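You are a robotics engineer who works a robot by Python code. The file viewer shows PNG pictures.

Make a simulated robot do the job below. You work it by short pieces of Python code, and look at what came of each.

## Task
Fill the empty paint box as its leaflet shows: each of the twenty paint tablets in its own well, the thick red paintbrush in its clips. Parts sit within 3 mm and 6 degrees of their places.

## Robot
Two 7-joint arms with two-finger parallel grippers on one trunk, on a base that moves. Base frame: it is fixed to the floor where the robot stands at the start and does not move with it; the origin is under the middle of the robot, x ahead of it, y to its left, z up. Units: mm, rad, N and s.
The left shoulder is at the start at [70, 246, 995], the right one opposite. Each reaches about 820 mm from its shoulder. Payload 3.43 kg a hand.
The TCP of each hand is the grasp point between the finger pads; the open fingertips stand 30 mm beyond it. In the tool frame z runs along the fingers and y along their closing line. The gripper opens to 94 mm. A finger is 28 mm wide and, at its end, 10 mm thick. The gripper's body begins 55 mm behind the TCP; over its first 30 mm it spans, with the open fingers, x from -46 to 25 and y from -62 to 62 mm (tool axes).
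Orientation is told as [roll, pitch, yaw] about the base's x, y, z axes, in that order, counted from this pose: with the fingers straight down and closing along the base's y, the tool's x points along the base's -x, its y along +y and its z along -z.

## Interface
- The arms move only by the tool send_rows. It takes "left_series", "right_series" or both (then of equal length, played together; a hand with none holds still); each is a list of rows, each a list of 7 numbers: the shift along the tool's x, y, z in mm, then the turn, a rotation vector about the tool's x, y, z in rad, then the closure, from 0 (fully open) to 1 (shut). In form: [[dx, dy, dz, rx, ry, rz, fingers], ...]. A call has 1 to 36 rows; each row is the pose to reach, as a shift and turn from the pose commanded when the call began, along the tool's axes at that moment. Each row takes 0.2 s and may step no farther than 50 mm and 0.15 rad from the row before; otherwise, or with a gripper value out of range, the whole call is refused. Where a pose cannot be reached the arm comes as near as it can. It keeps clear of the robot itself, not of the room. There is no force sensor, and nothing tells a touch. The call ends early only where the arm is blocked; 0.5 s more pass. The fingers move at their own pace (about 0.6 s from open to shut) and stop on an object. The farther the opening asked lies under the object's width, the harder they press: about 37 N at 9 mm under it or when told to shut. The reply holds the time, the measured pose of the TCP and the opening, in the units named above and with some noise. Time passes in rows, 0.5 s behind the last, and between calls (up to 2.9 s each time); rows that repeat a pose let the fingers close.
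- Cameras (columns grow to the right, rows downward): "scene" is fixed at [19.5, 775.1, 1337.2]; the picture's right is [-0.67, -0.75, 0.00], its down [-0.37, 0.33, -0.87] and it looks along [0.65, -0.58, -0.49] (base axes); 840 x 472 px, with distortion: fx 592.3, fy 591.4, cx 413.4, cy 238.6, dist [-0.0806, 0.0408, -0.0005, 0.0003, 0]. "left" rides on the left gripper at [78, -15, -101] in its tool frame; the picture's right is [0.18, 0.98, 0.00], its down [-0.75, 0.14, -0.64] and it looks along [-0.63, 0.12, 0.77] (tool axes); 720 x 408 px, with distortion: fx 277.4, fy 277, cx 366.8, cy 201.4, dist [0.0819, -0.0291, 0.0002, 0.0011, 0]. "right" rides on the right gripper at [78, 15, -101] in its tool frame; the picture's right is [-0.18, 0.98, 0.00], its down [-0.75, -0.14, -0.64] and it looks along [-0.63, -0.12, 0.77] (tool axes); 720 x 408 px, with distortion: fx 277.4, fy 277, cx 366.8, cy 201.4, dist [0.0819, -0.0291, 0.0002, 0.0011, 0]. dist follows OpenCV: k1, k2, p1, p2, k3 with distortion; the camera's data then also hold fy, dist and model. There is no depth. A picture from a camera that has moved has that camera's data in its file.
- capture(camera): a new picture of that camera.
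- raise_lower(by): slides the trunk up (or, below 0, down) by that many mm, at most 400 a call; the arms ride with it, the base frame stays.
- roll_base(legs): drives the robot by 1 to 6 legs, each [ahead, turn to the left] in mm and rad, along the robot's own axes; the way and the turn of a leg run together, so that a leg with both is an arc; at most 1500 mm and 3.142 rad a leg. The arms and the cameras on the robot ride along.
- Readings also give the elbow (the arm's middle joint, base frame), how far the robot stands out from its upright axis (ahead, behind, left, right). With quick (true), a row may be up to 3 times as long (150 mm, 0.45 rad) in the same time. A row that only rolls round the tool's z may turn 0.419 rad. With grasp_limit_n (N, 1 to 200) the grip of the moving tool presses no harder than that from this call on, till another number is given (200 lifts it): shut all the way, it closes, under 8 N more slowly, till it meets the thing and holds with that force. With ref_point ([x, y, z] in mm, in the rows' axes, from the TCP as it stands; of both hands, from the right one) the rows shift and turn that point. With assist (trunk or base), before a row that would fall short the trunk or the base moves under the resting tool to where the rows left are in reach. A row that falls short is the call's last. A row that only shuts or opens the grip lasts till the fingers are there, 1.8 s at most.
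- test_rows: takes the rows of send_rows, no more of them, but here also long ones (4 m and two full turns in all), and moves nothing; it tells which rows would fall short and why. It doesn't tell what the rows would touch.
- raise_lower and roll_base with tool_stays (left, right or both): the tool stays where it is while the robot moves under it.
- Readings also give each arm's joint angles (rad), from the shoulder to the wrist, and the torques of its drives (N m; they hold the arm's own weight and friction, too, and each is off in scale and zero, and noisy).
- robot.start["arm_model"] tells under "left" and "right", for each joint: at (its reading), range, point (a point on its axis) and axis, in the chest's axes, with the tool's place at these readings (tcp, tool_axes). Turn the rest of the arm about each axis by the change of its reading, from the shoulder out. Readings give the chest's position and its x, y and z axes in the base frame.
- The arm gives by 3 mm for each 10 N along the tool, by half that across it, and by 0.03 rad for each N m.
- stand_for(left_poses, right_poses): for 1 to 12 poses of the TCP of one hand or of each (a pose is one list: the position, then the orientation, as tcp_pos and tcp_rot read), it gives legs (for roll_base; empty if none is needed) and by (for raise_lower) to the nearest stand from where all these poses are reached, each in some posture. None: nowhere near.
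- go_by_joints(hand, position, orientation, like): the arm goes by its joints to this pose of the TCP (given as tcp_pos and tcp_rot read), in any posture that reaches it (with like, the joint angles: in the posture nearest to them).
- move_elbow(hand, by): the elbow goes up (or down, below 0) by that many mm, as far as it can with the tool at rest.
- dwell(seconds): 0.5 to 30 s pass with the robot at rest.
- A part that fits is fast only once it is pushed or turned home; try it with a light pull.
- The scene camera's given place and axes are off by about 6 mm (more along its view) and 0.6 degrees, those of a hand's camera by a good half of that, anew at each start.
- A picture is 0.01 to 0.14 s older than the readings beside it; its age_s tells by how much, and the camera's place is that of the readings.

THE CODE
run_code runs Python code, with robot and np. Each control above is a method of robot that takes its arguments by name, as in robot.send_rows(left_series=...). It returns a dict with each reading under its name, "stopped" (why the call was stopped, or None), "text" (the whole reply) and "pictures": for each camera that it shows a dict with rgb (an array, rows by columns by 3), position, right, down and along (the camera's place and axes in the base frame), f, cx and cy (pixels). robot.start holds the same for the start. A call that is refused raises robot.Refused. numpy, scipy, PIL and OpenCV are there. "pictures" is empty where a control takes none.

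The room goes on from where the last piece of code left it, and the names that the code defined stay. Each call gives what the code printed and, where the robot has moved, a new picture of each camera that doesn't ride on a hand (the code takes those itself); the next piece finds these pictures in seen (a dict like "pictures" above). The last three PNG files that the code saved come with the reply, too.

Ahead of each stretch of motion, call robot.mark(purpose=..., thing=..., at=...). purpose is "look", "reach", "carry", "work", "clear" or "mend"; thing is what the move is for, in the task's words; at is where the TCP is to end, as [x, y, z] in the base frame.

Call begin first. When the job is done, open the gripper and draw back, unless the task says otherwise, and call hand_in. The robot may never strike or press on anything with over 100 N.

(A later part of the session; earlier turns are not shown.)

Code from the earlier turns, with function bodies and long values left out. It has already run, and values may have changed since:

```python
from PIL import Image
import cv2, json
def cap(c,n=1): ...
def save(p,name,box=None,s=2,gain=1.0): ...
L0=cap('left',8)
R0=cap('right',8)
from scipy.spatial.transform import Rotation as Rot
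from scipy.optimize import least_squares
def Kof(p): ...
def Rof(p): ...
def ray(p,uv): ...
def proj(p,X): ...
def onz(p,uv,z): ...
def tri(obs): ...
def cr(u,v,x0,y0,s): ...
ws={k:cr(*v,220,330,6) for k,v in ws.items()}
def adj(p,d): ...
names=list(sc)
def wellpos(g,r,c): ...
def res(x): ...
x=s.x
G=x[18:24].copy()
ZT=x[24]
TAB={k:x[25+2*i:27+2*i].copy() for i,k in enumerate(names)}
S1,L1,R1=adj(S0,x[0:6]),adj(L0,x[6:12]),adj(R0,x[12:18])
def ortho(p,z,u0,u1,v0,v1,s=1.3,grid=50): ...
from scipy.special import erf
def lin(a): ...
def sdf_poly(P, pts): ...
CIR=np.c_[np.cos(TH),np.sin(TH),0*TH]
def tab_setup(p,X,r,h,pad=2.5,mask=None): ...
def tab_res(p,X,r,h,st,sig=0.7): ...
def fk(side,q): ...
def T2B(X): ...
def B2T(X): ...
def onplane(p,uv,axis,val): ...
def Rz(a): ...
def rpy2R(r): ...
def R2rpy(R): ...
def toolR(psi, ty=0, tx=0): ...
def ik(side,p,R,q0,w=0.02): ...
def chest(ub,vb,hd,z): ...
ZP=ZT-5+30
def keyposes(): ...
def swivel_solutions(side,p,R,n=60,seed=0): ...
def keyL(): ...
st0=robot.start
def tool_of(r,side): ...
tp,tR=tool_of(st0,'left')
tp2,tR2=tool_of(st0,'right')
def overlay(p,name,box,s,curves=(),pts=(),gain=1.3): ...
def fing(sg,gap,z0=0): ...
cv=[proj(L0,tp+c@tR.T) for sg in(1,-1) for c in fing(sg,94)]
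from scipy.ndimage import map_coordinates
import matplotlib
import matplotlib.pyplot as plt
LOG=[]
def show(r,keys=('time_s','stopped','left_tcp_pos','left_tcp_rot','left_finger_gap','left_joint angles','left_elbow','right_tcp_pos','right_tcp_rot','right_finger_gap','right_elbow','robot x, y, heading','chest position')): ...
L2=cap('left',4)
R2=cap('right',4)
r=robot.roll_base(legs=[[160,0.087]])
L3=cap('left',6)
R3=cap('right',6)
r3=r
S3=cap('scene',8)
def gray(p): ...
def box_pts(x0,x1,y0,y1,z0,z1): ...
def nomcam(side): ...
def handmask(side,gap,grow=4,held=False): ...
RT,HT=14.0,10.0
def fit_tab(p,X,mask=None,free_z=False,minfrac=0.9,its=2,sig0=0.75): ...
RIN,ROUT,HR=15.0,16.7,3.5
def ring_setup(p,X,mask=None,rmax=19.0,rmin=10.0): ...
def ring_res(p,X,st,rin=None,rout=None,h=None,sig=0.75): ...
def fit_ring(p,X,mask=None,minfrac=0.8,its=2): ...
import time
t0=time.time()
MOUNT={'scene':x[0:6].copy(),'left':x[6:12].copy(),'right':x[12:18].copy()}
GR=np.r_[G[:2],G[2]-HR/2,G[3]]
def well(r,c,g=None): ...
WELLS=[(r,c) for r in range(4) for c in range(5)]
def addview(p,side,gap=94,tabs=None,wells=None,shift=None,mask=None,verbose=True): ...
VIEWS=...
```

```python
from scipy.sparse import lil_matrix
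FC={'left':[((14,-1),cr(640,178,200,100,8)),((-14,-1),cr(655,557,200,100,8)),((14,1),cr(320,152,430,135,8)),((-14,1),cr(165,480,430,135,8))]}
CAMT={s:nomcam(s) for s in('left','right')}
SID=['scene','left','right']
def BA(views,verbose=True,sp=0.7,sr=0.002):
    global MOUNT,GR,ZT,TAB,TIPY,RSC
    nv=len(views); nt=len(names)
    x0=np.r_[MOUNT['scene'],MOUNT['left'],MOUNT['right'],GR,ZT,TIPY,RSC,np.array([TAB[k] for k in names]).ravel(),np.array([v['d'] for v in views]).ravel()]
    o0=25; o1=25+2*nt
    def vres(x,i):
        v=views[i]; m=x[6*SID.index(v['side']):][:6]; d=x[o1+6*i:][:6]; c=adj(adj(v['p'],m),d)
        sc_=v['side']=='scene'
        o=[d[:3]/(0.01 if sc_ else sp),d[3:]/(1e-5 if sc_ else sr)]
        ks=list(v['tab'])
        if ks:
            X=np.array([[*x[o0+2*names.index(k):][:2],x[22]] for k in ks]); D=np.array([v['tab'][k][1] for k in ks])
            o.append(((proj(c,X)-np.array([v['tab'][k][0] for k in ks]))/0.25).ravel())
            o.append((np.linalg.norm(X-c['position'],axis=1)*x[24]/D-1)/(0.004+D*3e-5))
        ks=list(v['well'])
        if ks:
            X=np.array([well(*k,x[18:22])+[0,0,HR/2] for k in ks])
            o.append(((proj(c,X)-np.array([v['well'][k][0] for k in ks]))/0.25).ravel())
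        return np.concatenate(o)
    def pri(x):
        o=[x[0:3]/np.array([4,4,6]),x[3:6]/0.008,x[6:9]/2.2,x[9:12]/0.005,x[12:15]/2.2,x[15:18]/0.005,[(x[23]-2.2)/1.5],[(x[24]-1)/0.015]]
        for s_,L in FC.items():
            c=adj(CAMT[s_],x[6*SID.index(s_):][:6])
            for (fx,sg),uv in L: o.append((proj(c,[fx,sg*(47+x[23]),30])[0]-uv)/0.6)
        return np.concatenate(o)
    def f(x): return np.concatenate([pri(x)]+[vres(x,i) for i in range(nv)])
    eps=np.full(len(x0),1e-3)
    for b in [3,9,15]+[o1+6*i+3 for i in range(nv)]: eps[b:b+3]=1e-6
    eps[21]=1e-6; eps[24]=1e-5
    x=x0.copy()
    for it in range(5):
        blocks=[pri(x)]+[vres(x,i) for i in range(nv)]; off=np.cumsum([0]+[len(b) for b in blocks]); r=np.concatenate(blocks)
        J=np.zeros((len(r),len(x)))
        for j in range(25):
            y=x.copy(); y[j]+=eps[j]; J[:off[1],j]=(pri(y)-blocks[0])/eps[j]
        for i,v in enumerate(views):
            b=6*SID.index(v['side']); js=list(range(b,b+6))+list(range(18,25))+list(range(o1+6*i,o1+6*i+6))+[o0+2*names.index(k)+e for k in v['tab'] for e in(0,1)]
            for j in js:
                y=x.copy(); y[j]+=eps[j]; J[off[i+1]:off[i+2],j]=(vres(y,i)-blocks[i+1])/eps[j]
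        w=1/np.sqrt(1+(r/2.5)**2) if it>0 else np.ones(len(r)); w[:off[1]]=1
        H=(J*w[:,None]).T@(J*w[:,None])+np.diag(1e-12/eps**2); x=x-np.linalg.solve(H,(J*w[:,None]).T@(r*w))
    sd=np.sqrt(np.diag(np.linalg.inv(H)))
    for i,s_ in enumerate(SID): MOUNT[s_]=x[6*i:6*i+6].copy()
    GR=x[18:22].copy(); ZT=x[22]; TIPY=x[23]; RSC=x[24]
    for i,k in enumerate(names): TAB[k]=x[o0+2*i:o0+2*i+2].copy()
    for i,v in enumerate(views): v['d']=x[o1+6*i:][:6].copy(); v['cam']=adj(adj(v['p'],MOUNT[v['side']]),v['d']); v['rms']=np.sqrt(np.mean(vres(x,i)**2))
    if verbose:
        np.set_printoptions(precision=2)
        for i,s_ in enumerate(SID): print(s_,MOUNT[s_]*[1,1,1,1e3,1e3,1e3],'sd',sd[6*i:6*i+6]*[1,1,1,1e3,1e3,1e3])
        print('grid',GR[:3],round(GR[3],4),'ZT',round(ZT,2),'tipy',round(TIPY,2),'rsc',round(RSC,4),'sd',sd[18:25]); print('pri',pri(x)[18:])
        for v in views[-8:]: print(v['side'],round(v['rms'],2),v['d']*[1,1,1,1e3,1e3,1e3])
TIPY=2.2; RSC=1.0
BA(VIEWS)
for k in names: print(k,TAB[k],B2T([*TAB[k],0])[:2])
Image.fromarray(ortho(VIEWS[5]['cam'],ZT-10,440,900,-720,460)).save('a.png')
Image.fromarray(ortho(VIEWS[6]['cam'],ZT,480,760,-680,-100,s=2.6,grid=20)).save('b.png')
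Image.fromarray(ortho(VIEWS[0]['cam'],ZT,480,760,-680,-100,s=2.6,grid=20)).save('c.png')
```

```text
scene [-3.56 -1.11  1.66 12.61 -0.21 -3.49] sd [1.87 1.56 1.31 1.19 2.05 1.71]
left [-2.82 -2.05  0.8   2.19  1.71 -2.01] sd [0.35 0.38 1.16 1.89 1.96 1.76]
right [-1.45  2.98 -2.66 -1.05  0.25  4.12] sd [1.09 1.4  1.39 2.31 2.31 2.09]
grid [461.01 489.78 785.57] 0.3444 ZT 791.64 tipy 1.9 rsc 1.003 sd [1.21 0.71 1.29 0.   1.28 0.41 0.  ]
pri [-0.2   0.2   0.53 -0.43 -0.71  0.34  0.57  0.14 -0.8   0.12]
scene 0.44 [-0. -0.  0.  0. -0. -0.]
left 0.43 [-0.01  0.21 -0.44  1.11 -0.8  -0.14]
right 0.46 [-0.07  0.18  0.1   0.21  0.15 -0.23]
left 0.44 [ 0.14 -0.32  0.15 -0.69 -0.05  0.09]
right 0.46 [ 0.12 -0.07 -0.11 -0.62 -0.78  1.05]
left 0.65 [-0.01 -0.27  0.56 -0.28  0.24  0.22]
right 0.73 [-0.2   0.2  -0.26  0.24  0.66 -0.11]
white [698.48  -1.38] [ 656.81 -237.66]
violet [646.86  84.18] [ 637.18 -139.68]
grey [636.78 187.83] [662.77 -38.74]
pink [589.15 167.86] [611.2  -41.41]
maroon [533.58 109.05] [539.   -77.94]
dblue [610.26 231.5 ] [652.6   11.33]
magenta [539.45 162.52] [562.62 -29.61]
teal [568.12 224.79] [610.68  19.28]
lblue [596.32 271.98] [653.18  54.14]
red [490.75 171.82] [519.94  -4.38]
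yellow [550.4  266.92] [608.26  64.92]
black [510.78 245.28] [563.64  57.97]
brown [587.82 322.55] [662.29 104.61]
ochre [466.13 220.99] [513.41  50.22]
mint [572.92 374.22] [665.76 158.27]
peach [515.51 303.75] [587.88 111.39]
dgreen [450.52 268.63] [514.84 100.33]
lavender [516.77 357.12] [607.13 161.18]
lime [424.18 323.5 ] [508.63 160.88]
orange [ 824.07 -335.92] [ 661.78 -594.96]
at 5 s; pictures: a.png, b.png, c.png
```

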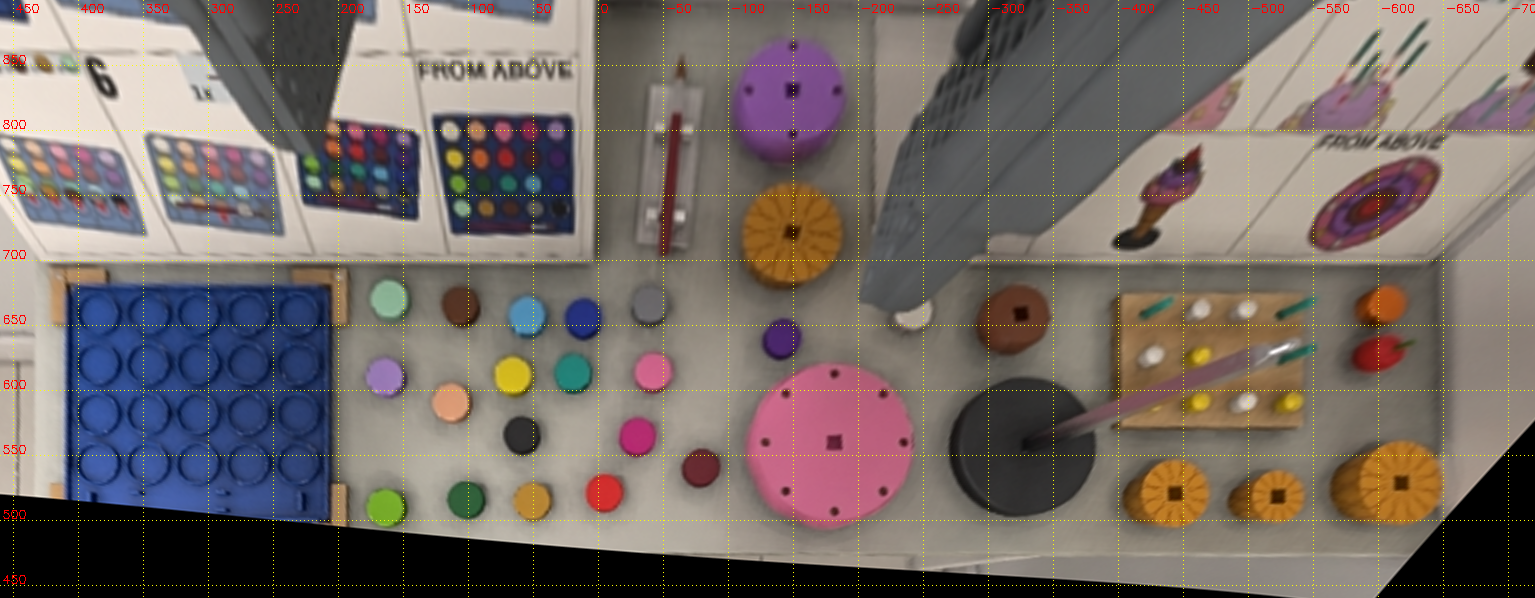

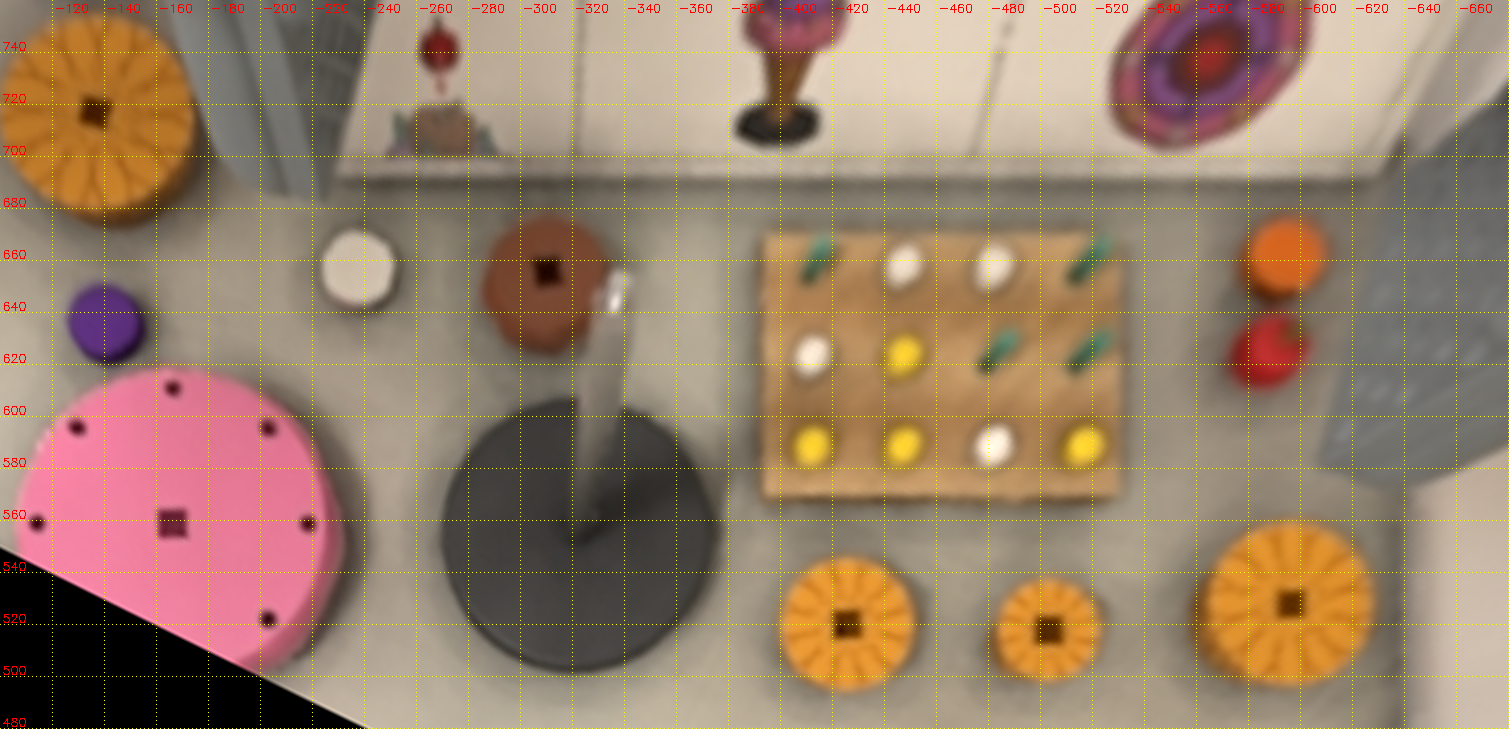

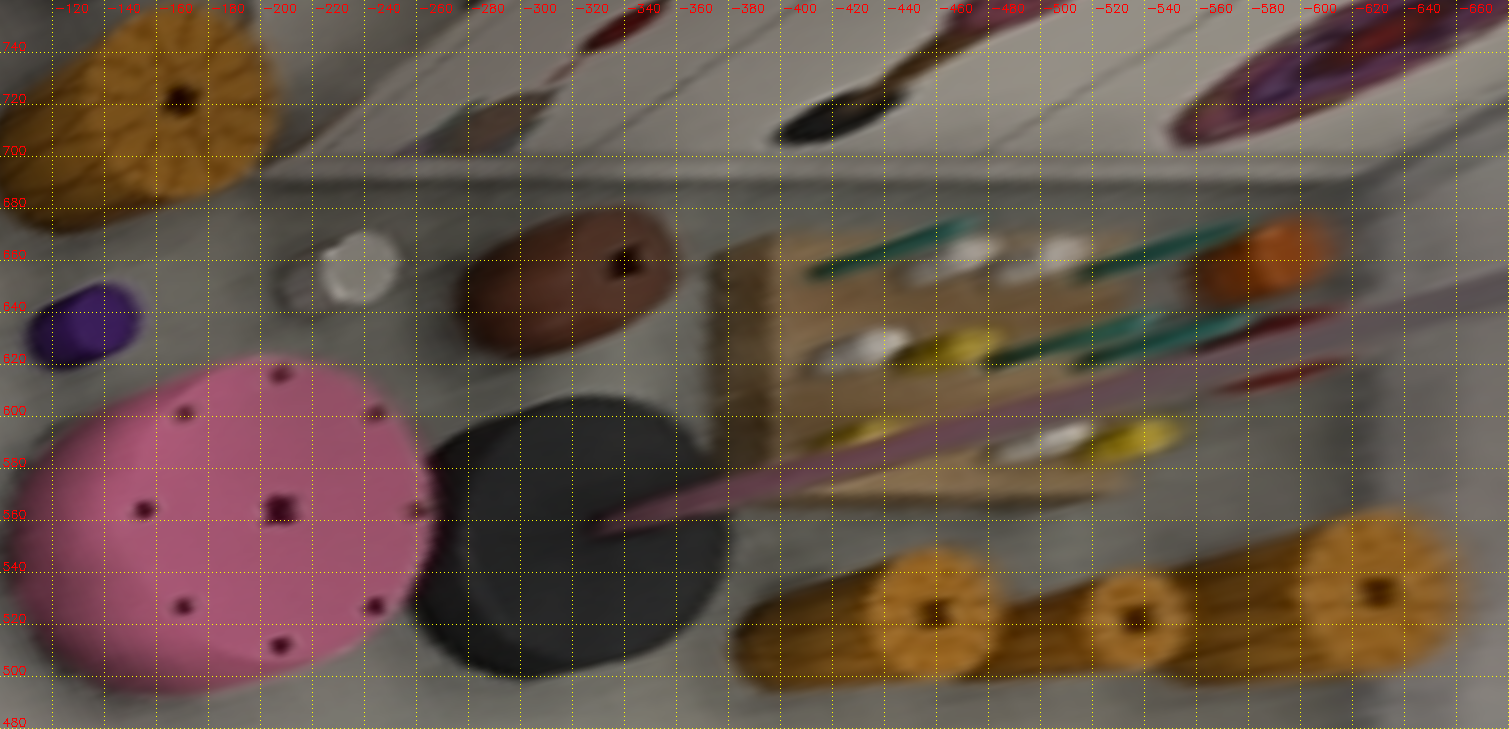

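```python
def cam2tool(p,side):
    c=CAMT[side]; R=Rof(p).T@Rof(c); return p['position']-R@c['position'],R
CMD={}; GAPC={'left':94.,'right':94.}; LAST={}
for s_,p in(('left',L3),('right',R3)):
    a,Ra=tool_of(r3,s_); b,Rb=cam2tool(p,s_); print(s_,a,b,R2rpy(Ra)*1e3,R2rpy(Rb)*1e3)
    CMD[s_]=[(a+b)/2,Rot.from_matrix([Ra,Rb]).mean().as_matrix()]
def sm(t): t=np.clip(t,0,1); return t*t*(3-2*t)
def bez(C,n=400):
    C=np.array(C,float); t=np.linspace(0,1,n)[:,None]; m=len(C)-1
    from math import comb
    return sum(comb(m,i)*t**i*(1-t)**(m-i)*C[i] for i in range(m+1))
def seg(C,R0,R1,g0,g1,vmax=42,wmax=0.125,rspan=(0,1),gspan=(0,1),nmin=2,poly=None):
    """rows (pos,R,gap) along a Bezier (or a dense polyline), eased at both ends"""
    Pp=bez(C) if poly is None else np.array(poly); s=np.r_[0,np.cumsum(np.linalg.norm(np.diff(Pp,axis=0),axis=1))]; L=max(s[-1],1e-6)
    rv=Rot.from_matrix(R0.T@R1).as_rotvec()
    for n in range(nmin,80):
        t=np.arange(n+1)/n; e=0.25*t+0.75*sm(t)
        pos=np.c_[[np.interp(e*L,s,Pp[:,i]) for i in range(3)]].T
        tt=np.clip((t-rspan[0])/(rspan[1]-rspan[0]),0,1); f=0.6*tt+0.4*sm(tt)
        if np.max(np.linalg.norm(np.diff(pos,axis=0),axis=1))<=vmax and np.max(np.diff(f))*np.linalg.norm(rv)<=wmax: break
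    g=g0+(g1-g0)*np.clip((t-gspan[0])/(gspan[1]-gspan[0]),0,1)
    return [(pos[i],R0@Rot.from_rotvec(rv*f[i]).as_matrix(),g[i]) for i in range(1,n+1)]
def torows(side,W):
    p0,R0=CMD[side]
    return [[*map(float,R0.T@(p-p0)),*map(float,Rot.from_matrix(R0.T@R).as_rotvec()),float(np.clip(1-g/94,0,1))] for p,R,g in W]
def test(side,W):
    r=robot.test_rows(**{side+'_series':torows(side,W)}); print(len(W),'rows:',r['text']); return r
def send(side,W,gain=0.25,quiet=False,**kw):
    r=robot.send_rows(**{side+'_series':torows(side,W)},**kw); LOG.append(r); LAST[side]=r
    p,R,g=W[-1]; a,Ra=tool_of(r,side); dp=a-p; dr=Rot.from_matrix(Ra@R.T).as_rotvec()
    if r['stopped'] or np.linalg.norm(dp)>5: print('!!',r['text']); gain=1
    CMD[side]=[p+gain*dp,Rot.from_rotvec(gain*dr).as_matrix()@R]; GAPC[side]=g
    np.set_printoptions(precision=2)
    if not quiet: print(f"t={r['time_s']} n={len(W)} T={B2T(a)} dp={dp} dr={dr*1e3} gap={r[side+'_finger_gap']} q={np.array(r[side+'_joint angles'])} elb={np.round(B2T(r[side+'_elbow']))} chz={r['chest position'][2]}")
    if r['stopped']: raise RuntimeError(r['stopped'])
    return r
UP=np.array([0,0,1.]); OFF=6.0; GD=4.5
def grasp_pose(xy,R,zt=None,off=OFF,gd=GD):
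    zt=ZT if zt is None else zt
    return np.r_[xy[:2],zt]-R@np.array([-off,0,30-gd])
Rw=toolR(80); pw=grasp_pose(TAB['white'],Rw)+28*UP
p0,R0_=CMD['left']
W=seg([p0,p0+T2B([60,-50,-110]),pw+T2B([0,25,150]),pw+70*UP,pw],R0_,Rw,94,36,rspan=(0,0.8),gspan=(0.1,0.7))
for p,R,g in W: print(B2T(p),B2T(p+R@[95,-15,-110]),round(g))
test('left',W)
```

```text
left [ 478.5  175.8 1250. ] [ 479.75  175.75 1251.12] [ 1.  2. 86.] [ 0.25  1.03 84.53]
right [ 558.3 -147.7 1232.3] [ 558.97 -146.77 1232.04] [ 2.  3. 85.] [ 1.03 -0.72 86.85]
[ 514.37   -0.25 1243.2 ] [ 418.39    2.9  1353.32] 94
[ 520.58   -6.26 1231.88] [ 424.66  -11.09 1342.  ] 94
[ 528.62  -14.94 1217.26] [ 433.57  -28.84 1327.37] 89
[ 538.12  -26.32 1199.93] [ 445.03  -50.05 1310.03] 84
[ 548.74  -40.24 1180.39] [ 458.88  -74.25 1290.48] 80
[ 560.13  -56.41 1159.07] [ 474.89 -100.77 1269.15] 75
[ 572.    -74.45 1136.32] [ 492.77 -128.86 1246.38] 70
[ 584.03  -93.91 1112.42] [ 512.13 -157.69 1222.47] 65
[ 595.95 -114.28 1087.64] [ 532.46 -186.47 1197.68] 60
[ 607.47 -135.05 1062.2 ] [ 553.22 -214.42 1172.23] 55
[ 618.3  -155.62 1036.32] [ 573.77 -240.84 1146.34] 50
[ 628.18 -175.4  1010.19] [ 593.46 -265.07 1120.21] 46
[ 636.82 -193.72  984.04] [ 611.62 -286.52 1094.05] 41
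[ 643.94 -209.88  958.13] [ 627.63 -304.66 1068.13] 36
[ 649.35 -223.18  932.84] [ 640.95 -318.99 1042.84] 36
[ 652.93 -233.03  908.81] [ 651.2  -329.2  1018.81] 36
[ 654.85 -239.24  886.97] [ 653.13 -335.41  996.97] 36
[ 655.59 -242.33  868.44] [ 653.87 -338.49  978.44] 36
[ 655.76 -243.4   854.24] [ 654.03 -339.56  964.24] 36
[ 655.77 -243.57  845.14] [ 654.04 -339.73  955.14] 36
20 rows: every row is in reach
at 5 s; pictures: scene
```

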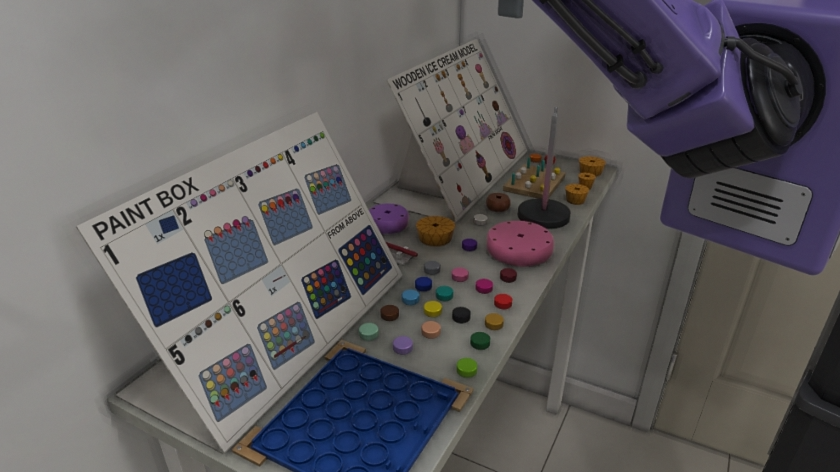

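```python
pm=pw+T2B([-4,10,105])
W=seg([p0,p0+T2B([60,-60,-90]),pm+T2B([-25,45,110]),pm],R0_,Rw,94,36,rspan=(0,1),gspan=(0.1,0.9))
for p,R,g in W: print(B2T(p),B2T(p+R@[95,-15,-110]),round(g))
robot.mark(purpose='reach',thing='white paint tablet',at=list(map(float,grasp_pose(TAB['white'],Rw))))
r=send('left',W)
L4=cap('left',4); R4=cap('right',2); S4=cap('scene',4)
save(L4,'a.png',None,2,1.3); save(S4,'b.png',(380,0,660,260),5,1.4)
```

```text
[ 515.08   -1.62 1243.42] [ 419.1     1.53 1353.54] 94
[ 522.65  -10.06 1231.86] [ 426.73  -14.9  1341.98] 92
[ 532.38  -21.98 1216.7 ] [ 437.34  -35.87 1326.81] 88
[ 543.63  -37.16 1198.67] [ 450.55  -60.89 1308.77] 83
[ 555.83  -55.17 1178.42] [ 465.98  -89.18 1288.5 ] 79
[ 568.48  -75.41 1156.47] [ 483.24 -119.77 1266.54] 74
[ 581.17  -97.14 1133.26] [ 501.94 -151.55 1243.32] 70
[ 593.52 -119.55 1109.18] [ 521.61 -183.33 1219.23] 65
[ 605.24 -141.77 1084.62] [ 541.75 -213.96 1194.66] 60
[ 616.04 -162.95 1059.99] [ 561.79 -242.33 1170.02] 56
[ 625.7  -182.27 1035.8 ] [ 581.16 -267.48 1145.82] 51
[ 634.   -199.   1012.68] [ 599.28 -288.67 1122.7 ] 47
[ 640.81 -212.61  991.47] [ 615.62 -305.42 1101.48] 42
[ 646.04 -222.85  973.18] [ 629.73 -317.63 1083.19] 38
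[ 649.68 -229.75  959.  ] [ 641.29 -325.56 1069.  ] 36
[ 651.77 -233.57  950.14] [ 650.04 -329.73 1060.14] 36
t=8.7 n=16 T=[ 651.6  -232.41  950.6 ] dp=[-0.55  1.04  0.46] dr=[-3.94 -0.68 -1.47] gap=36.2 q=[ 1.78  0.02  1.16  1.22  1.49  1.51 -0.83] elb=[ 553.   80. 1228.] chz=1179.8
at 9 s; pictures: scene, a.png, b.png
```

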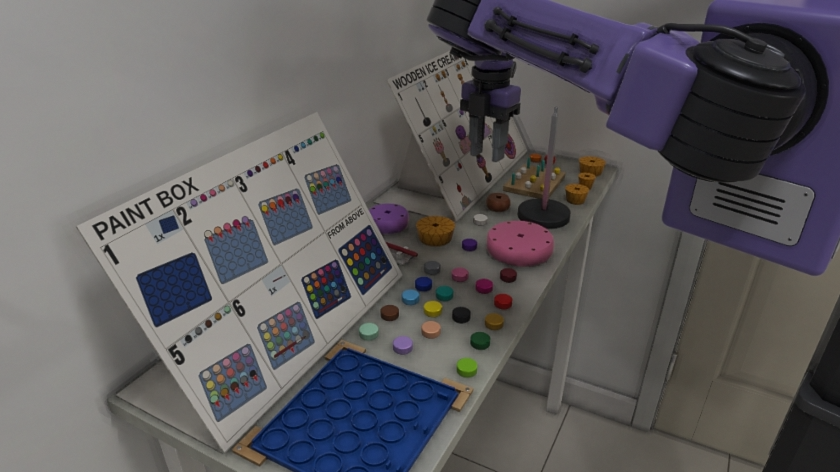

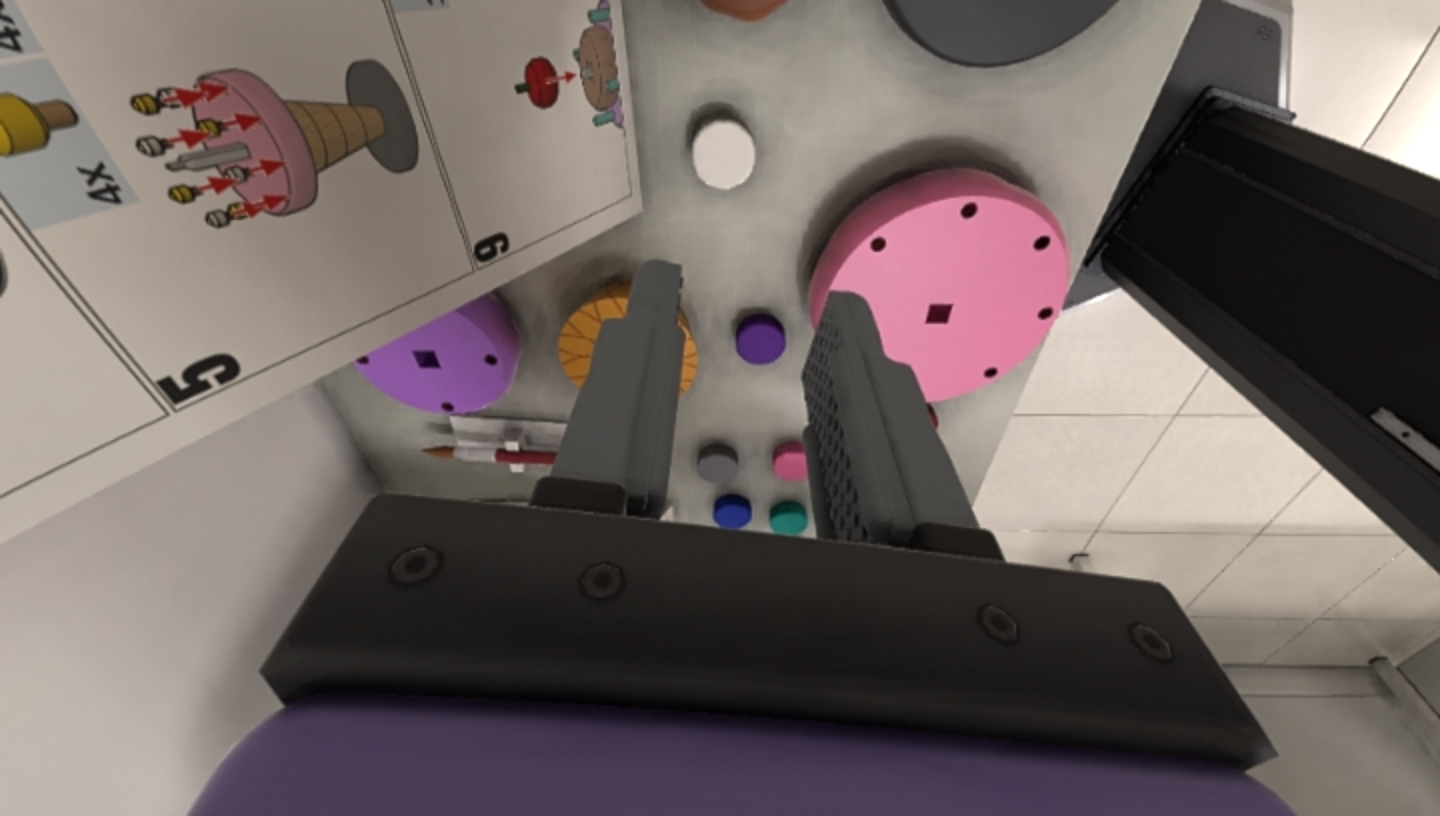

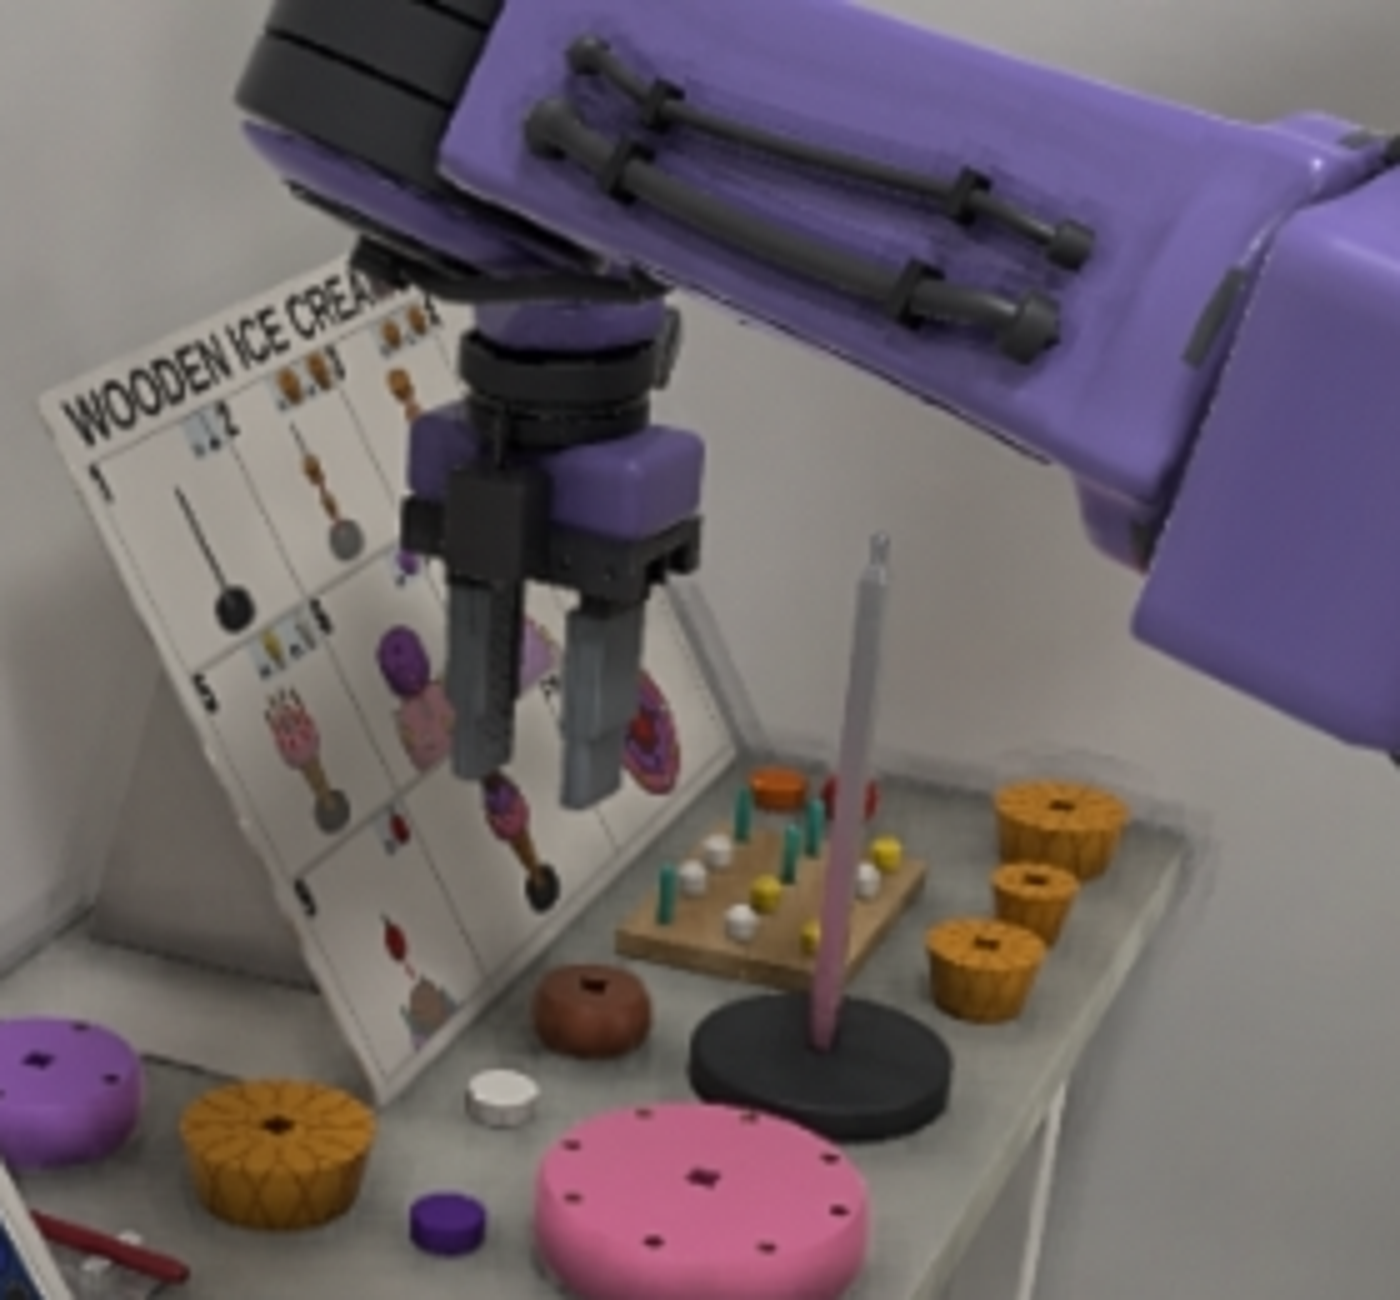

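```python
VIEWS.append(addview(L4,'left',36,tabs=['white','violet','grey','dblue','teal'],wells=[]))
BA(VIEWS)
pw=grasp_pose(TAB['white'],Rw)+16*UP
p0,R0_=CMD['left']
W=seg([p0,pw+60*UP,pw],R0_,Rw,36,36,vmax=32)
r=send('left',W)
L5=cap('left',6); S5=cap('scene',6)
def tcam(side): return adj(CAMT[side],MOUNT[side])
def fcurves(side,gap): return [proj(tcam(side),c) for sg in(1,-1) for c in fing(sg,gap+2*TIPY)]
q=adj(L5,MOUNT['left'])
overlay(L5,'a.png',(290,90,470,240),8,fcurves('left',36.2)+[proj(q,np.r_[TAB['white'],ZT]+CIR*14)],gain=1.3)
save(S5,'b.png',(450,160,520,240),14,1.4)
```

```text
left 3 0
scene [-3.72 -0.97  2.02 12.47  0.19 -3.31] sd [1.76 1.4  1.01 1.11 1.78 1.6 ]
left [-2.83 -2.15  1.33  2.4   1.48 -1.67] sd [0.32 0.34 0.96 1.75 1.65 1.67]
right [-1.32  3.28 -2.33 -0.65  0.21  4.4 ] sd [1.03 1.37 1.3  2.26 2.05 2.  ]
grid [461.52 489.88 785.31] 0.3448 ZT 791.41 tipy 1.72 rsc 1.0027 sd [0.92 0.59 1.   0.   1.02 0.35 0.  ]
pri [-0.32  0.18  0.51 -0.65 -0.76  0.4   0.6   0.06 -0.93  0.26]
scene 0.45 [-0. -0.  0.  0.  0. -0.]
left 0.44 [-0.04  0.37 -0.43  1.51 -0.68 -0.17]
right 0.46 [-0.07  0.18  0.12  0.22  0.24 -0.22]
left 0.44 [ 0.13 -0.22  0.1  -0.3   0.07  0.1 ]
right 0.46 [ 0.14 -0.08 -0.09 -0.66 -0.8   1.05]
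left 0.65 [ 0.   -0.13  0.45  0.12  0.38  0.28]
right 0.73 [-0.22  0.23 -0.27  0.32  0.58 -0.08]
left 0.6 [ 0.26 -0.16  0.3  -0.84 -0.77  0.12]
t=10.3 n=6 T=[ 654.9  -245.39  832.8 ] dp=[-1.07 -2.04 -0.11] dr=[-4.28  1.29 -1.47] gap=36.2 q=[ 1.52 -0.1   1.09  0.98  1.44  1.36 -0.83] elb=[ 549.   48. 1153.] chz=1179.9
at 11 s; pictures: scene, a.png, b.png
```

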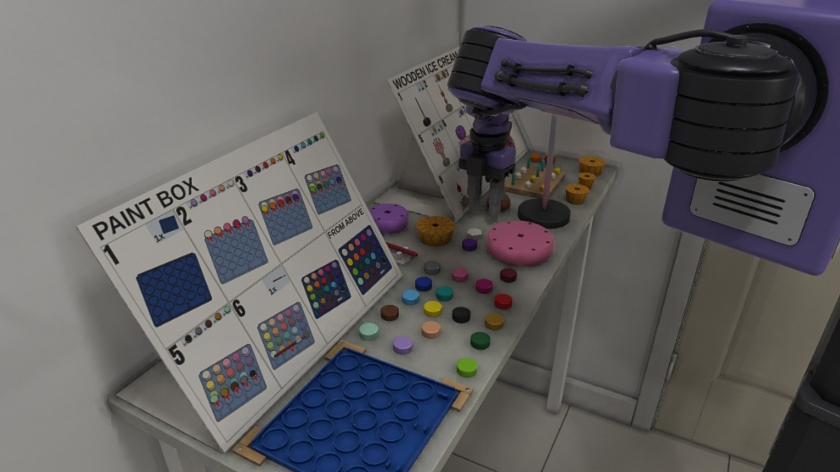

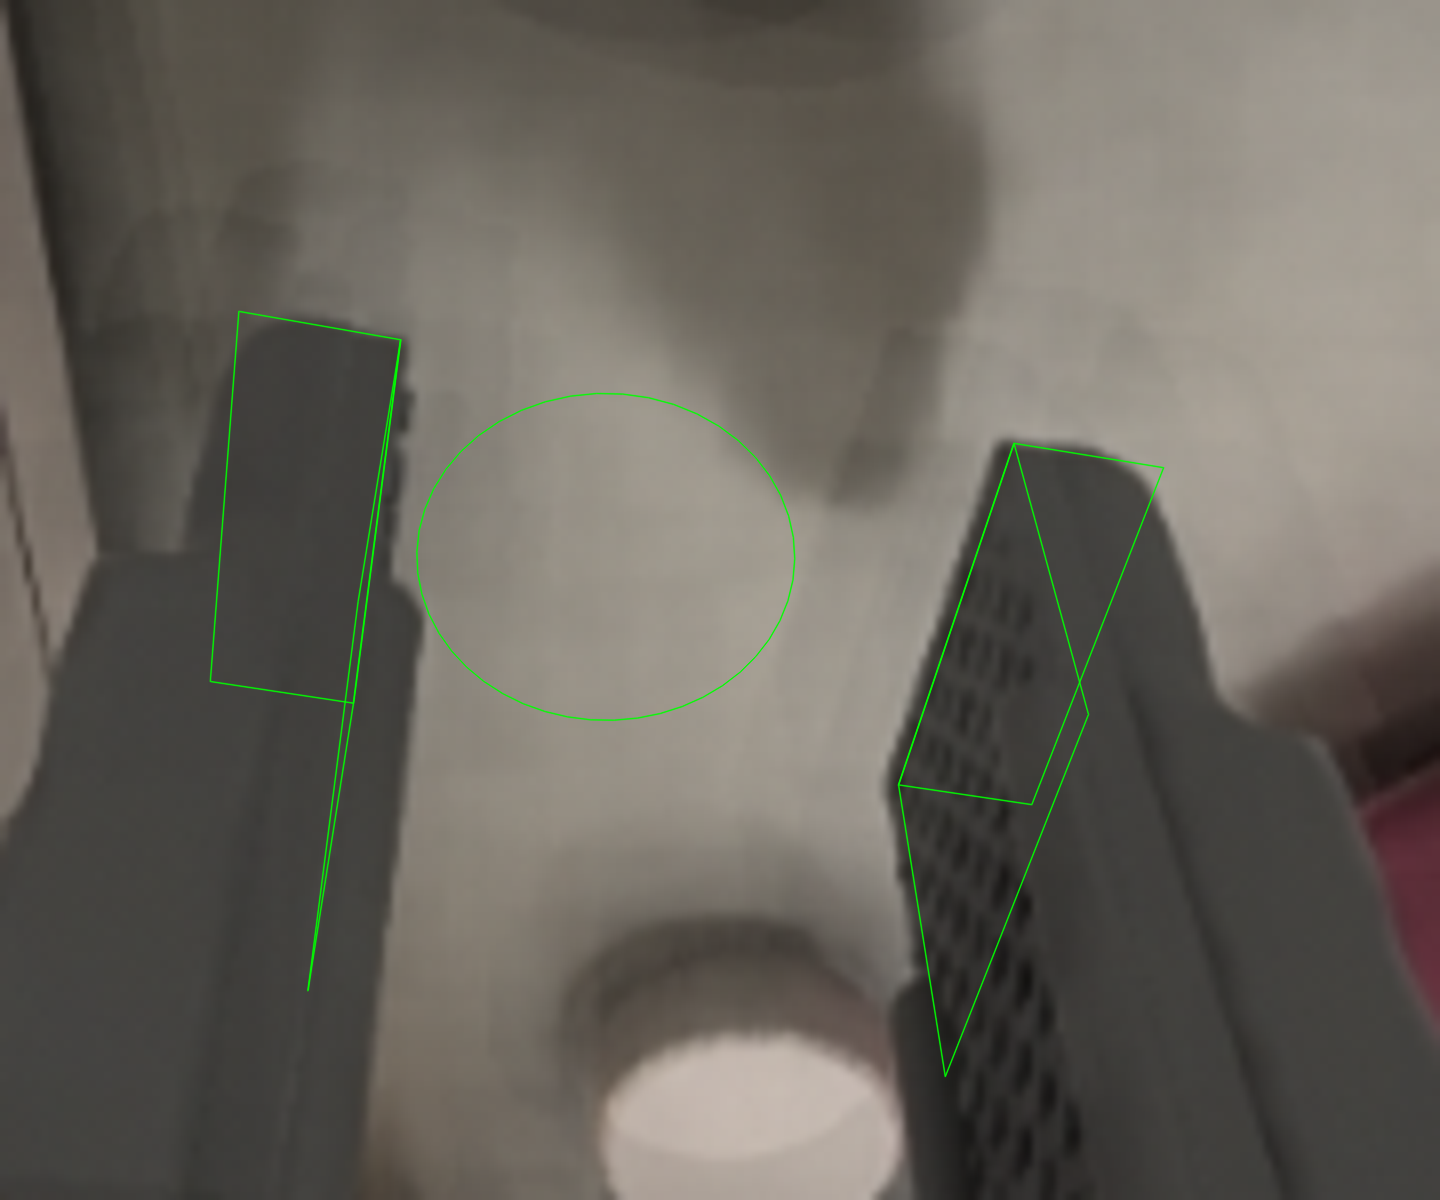

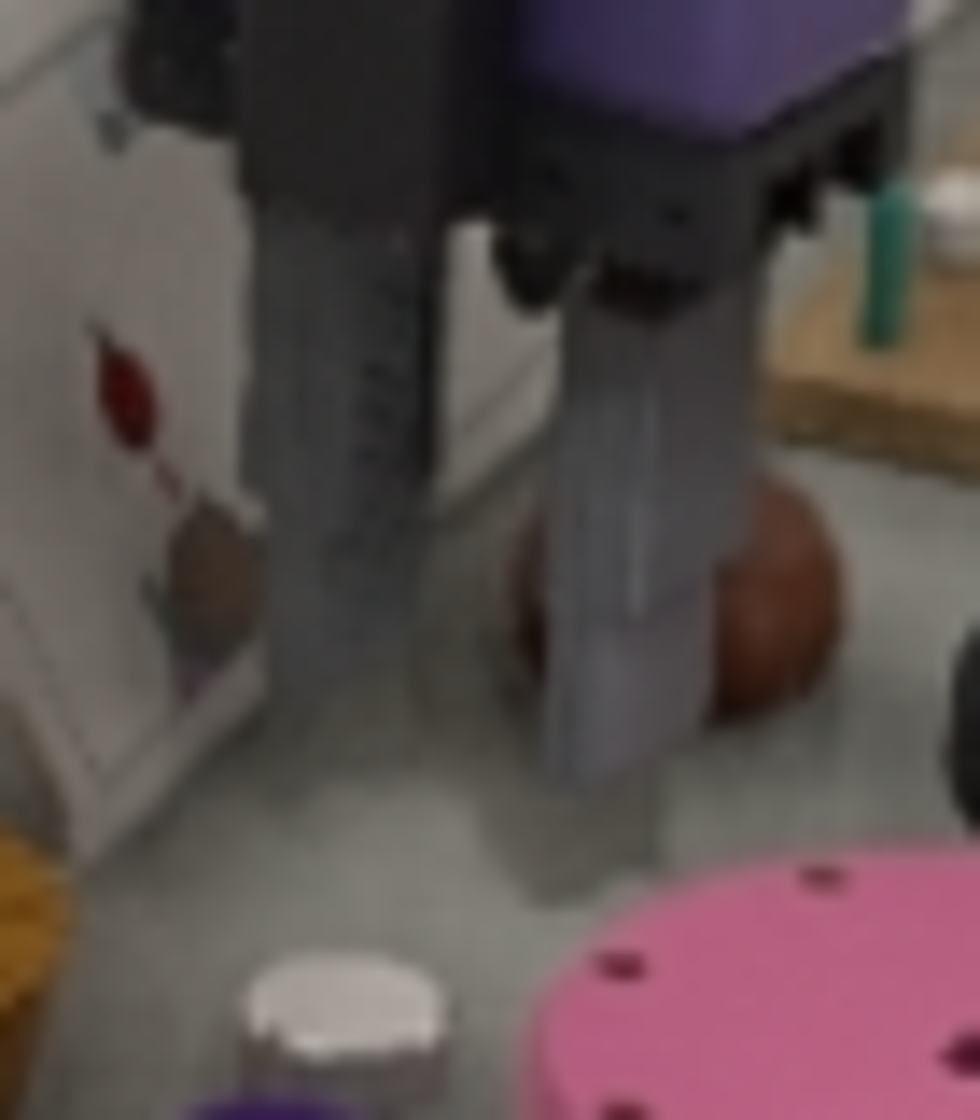

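```python
L5b=cap('left',4); S5b=cap('scene',6)
print(np.abs(L5b['rgb']-L5['rgb']).mean())
q=adj(L5b,MOUNT['left']); SC=adj(S5b,MOUNT['scene'])
Xg=onz(q,cr(752,1145,290,90,8),ZT)[0]; print(Xg,B2T(Xg))
m=handmask('left',36,grow=1)
o=fit_tab(q,Xg,m,minfrac=0.6,its=3); print(o,B2T(o[0]))
o2=fit_tab(SC,Xg,None,its=3); print(o2,B2T(onz(SC,proj(SC,o2[0]),ZT)))
for k in names:
    if k!='white':
        oo=fit_tab(SC,np.r_[TAB[k],ZT]); print(k,onz(SC,proj(SC,oo[0]),ZT)[0,:2]-TAB[k],end='; ')
save(L5b,'a.png',None,2,1.5)
Image.fromarray(ortho(q,ZT,520,780,-330,-60,s=4,grid=20)).save('b.png')
d=np.abs(S5b['rgb']-S3['rgb']).max(2); save(np.dstack([d*4]*3),'c.png',(330,100,640,400),4)
```

```text
1.467639021272089
[665.66  52.32 791.41] [ 644.1  -176.02  791.41]
(array([665.92,  52.1 , 791.74]), np.float64(7.50278331261355)) [ 644.26 -176.31  791.74]
(array([681.69,  33.74, 780.25]), np.float64(6.177747745706669)) [[ 645.52 -180.45  791.41]]
violet [-0.3   0.37]; grey [-0.31 -0.4 ]; pink [ 0.14 -0.02]; maroon [0.24 0.09]; dblue [-0.18  0.39]; magenta [-0.16  0.29]; teal [-0.23  0.42]; lblue [0.41 0.16]; red [0.09 0.17]; yellow [0.33 0.22]; black [ 0.29 -0.1 ]; brown [-0.06 -0.02]; ochre [-0.29  0.4 ]; mint [ 0.31 -0.27]; peach [-0.08  0.12]; dgreen [ 0.01 -0.22]; lavender [0.1  0.12]; lime [ 0.06 -0.04]; orange [-0.58  0.42];
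at 11 s; pictures: a.png, b.png, c.png
```

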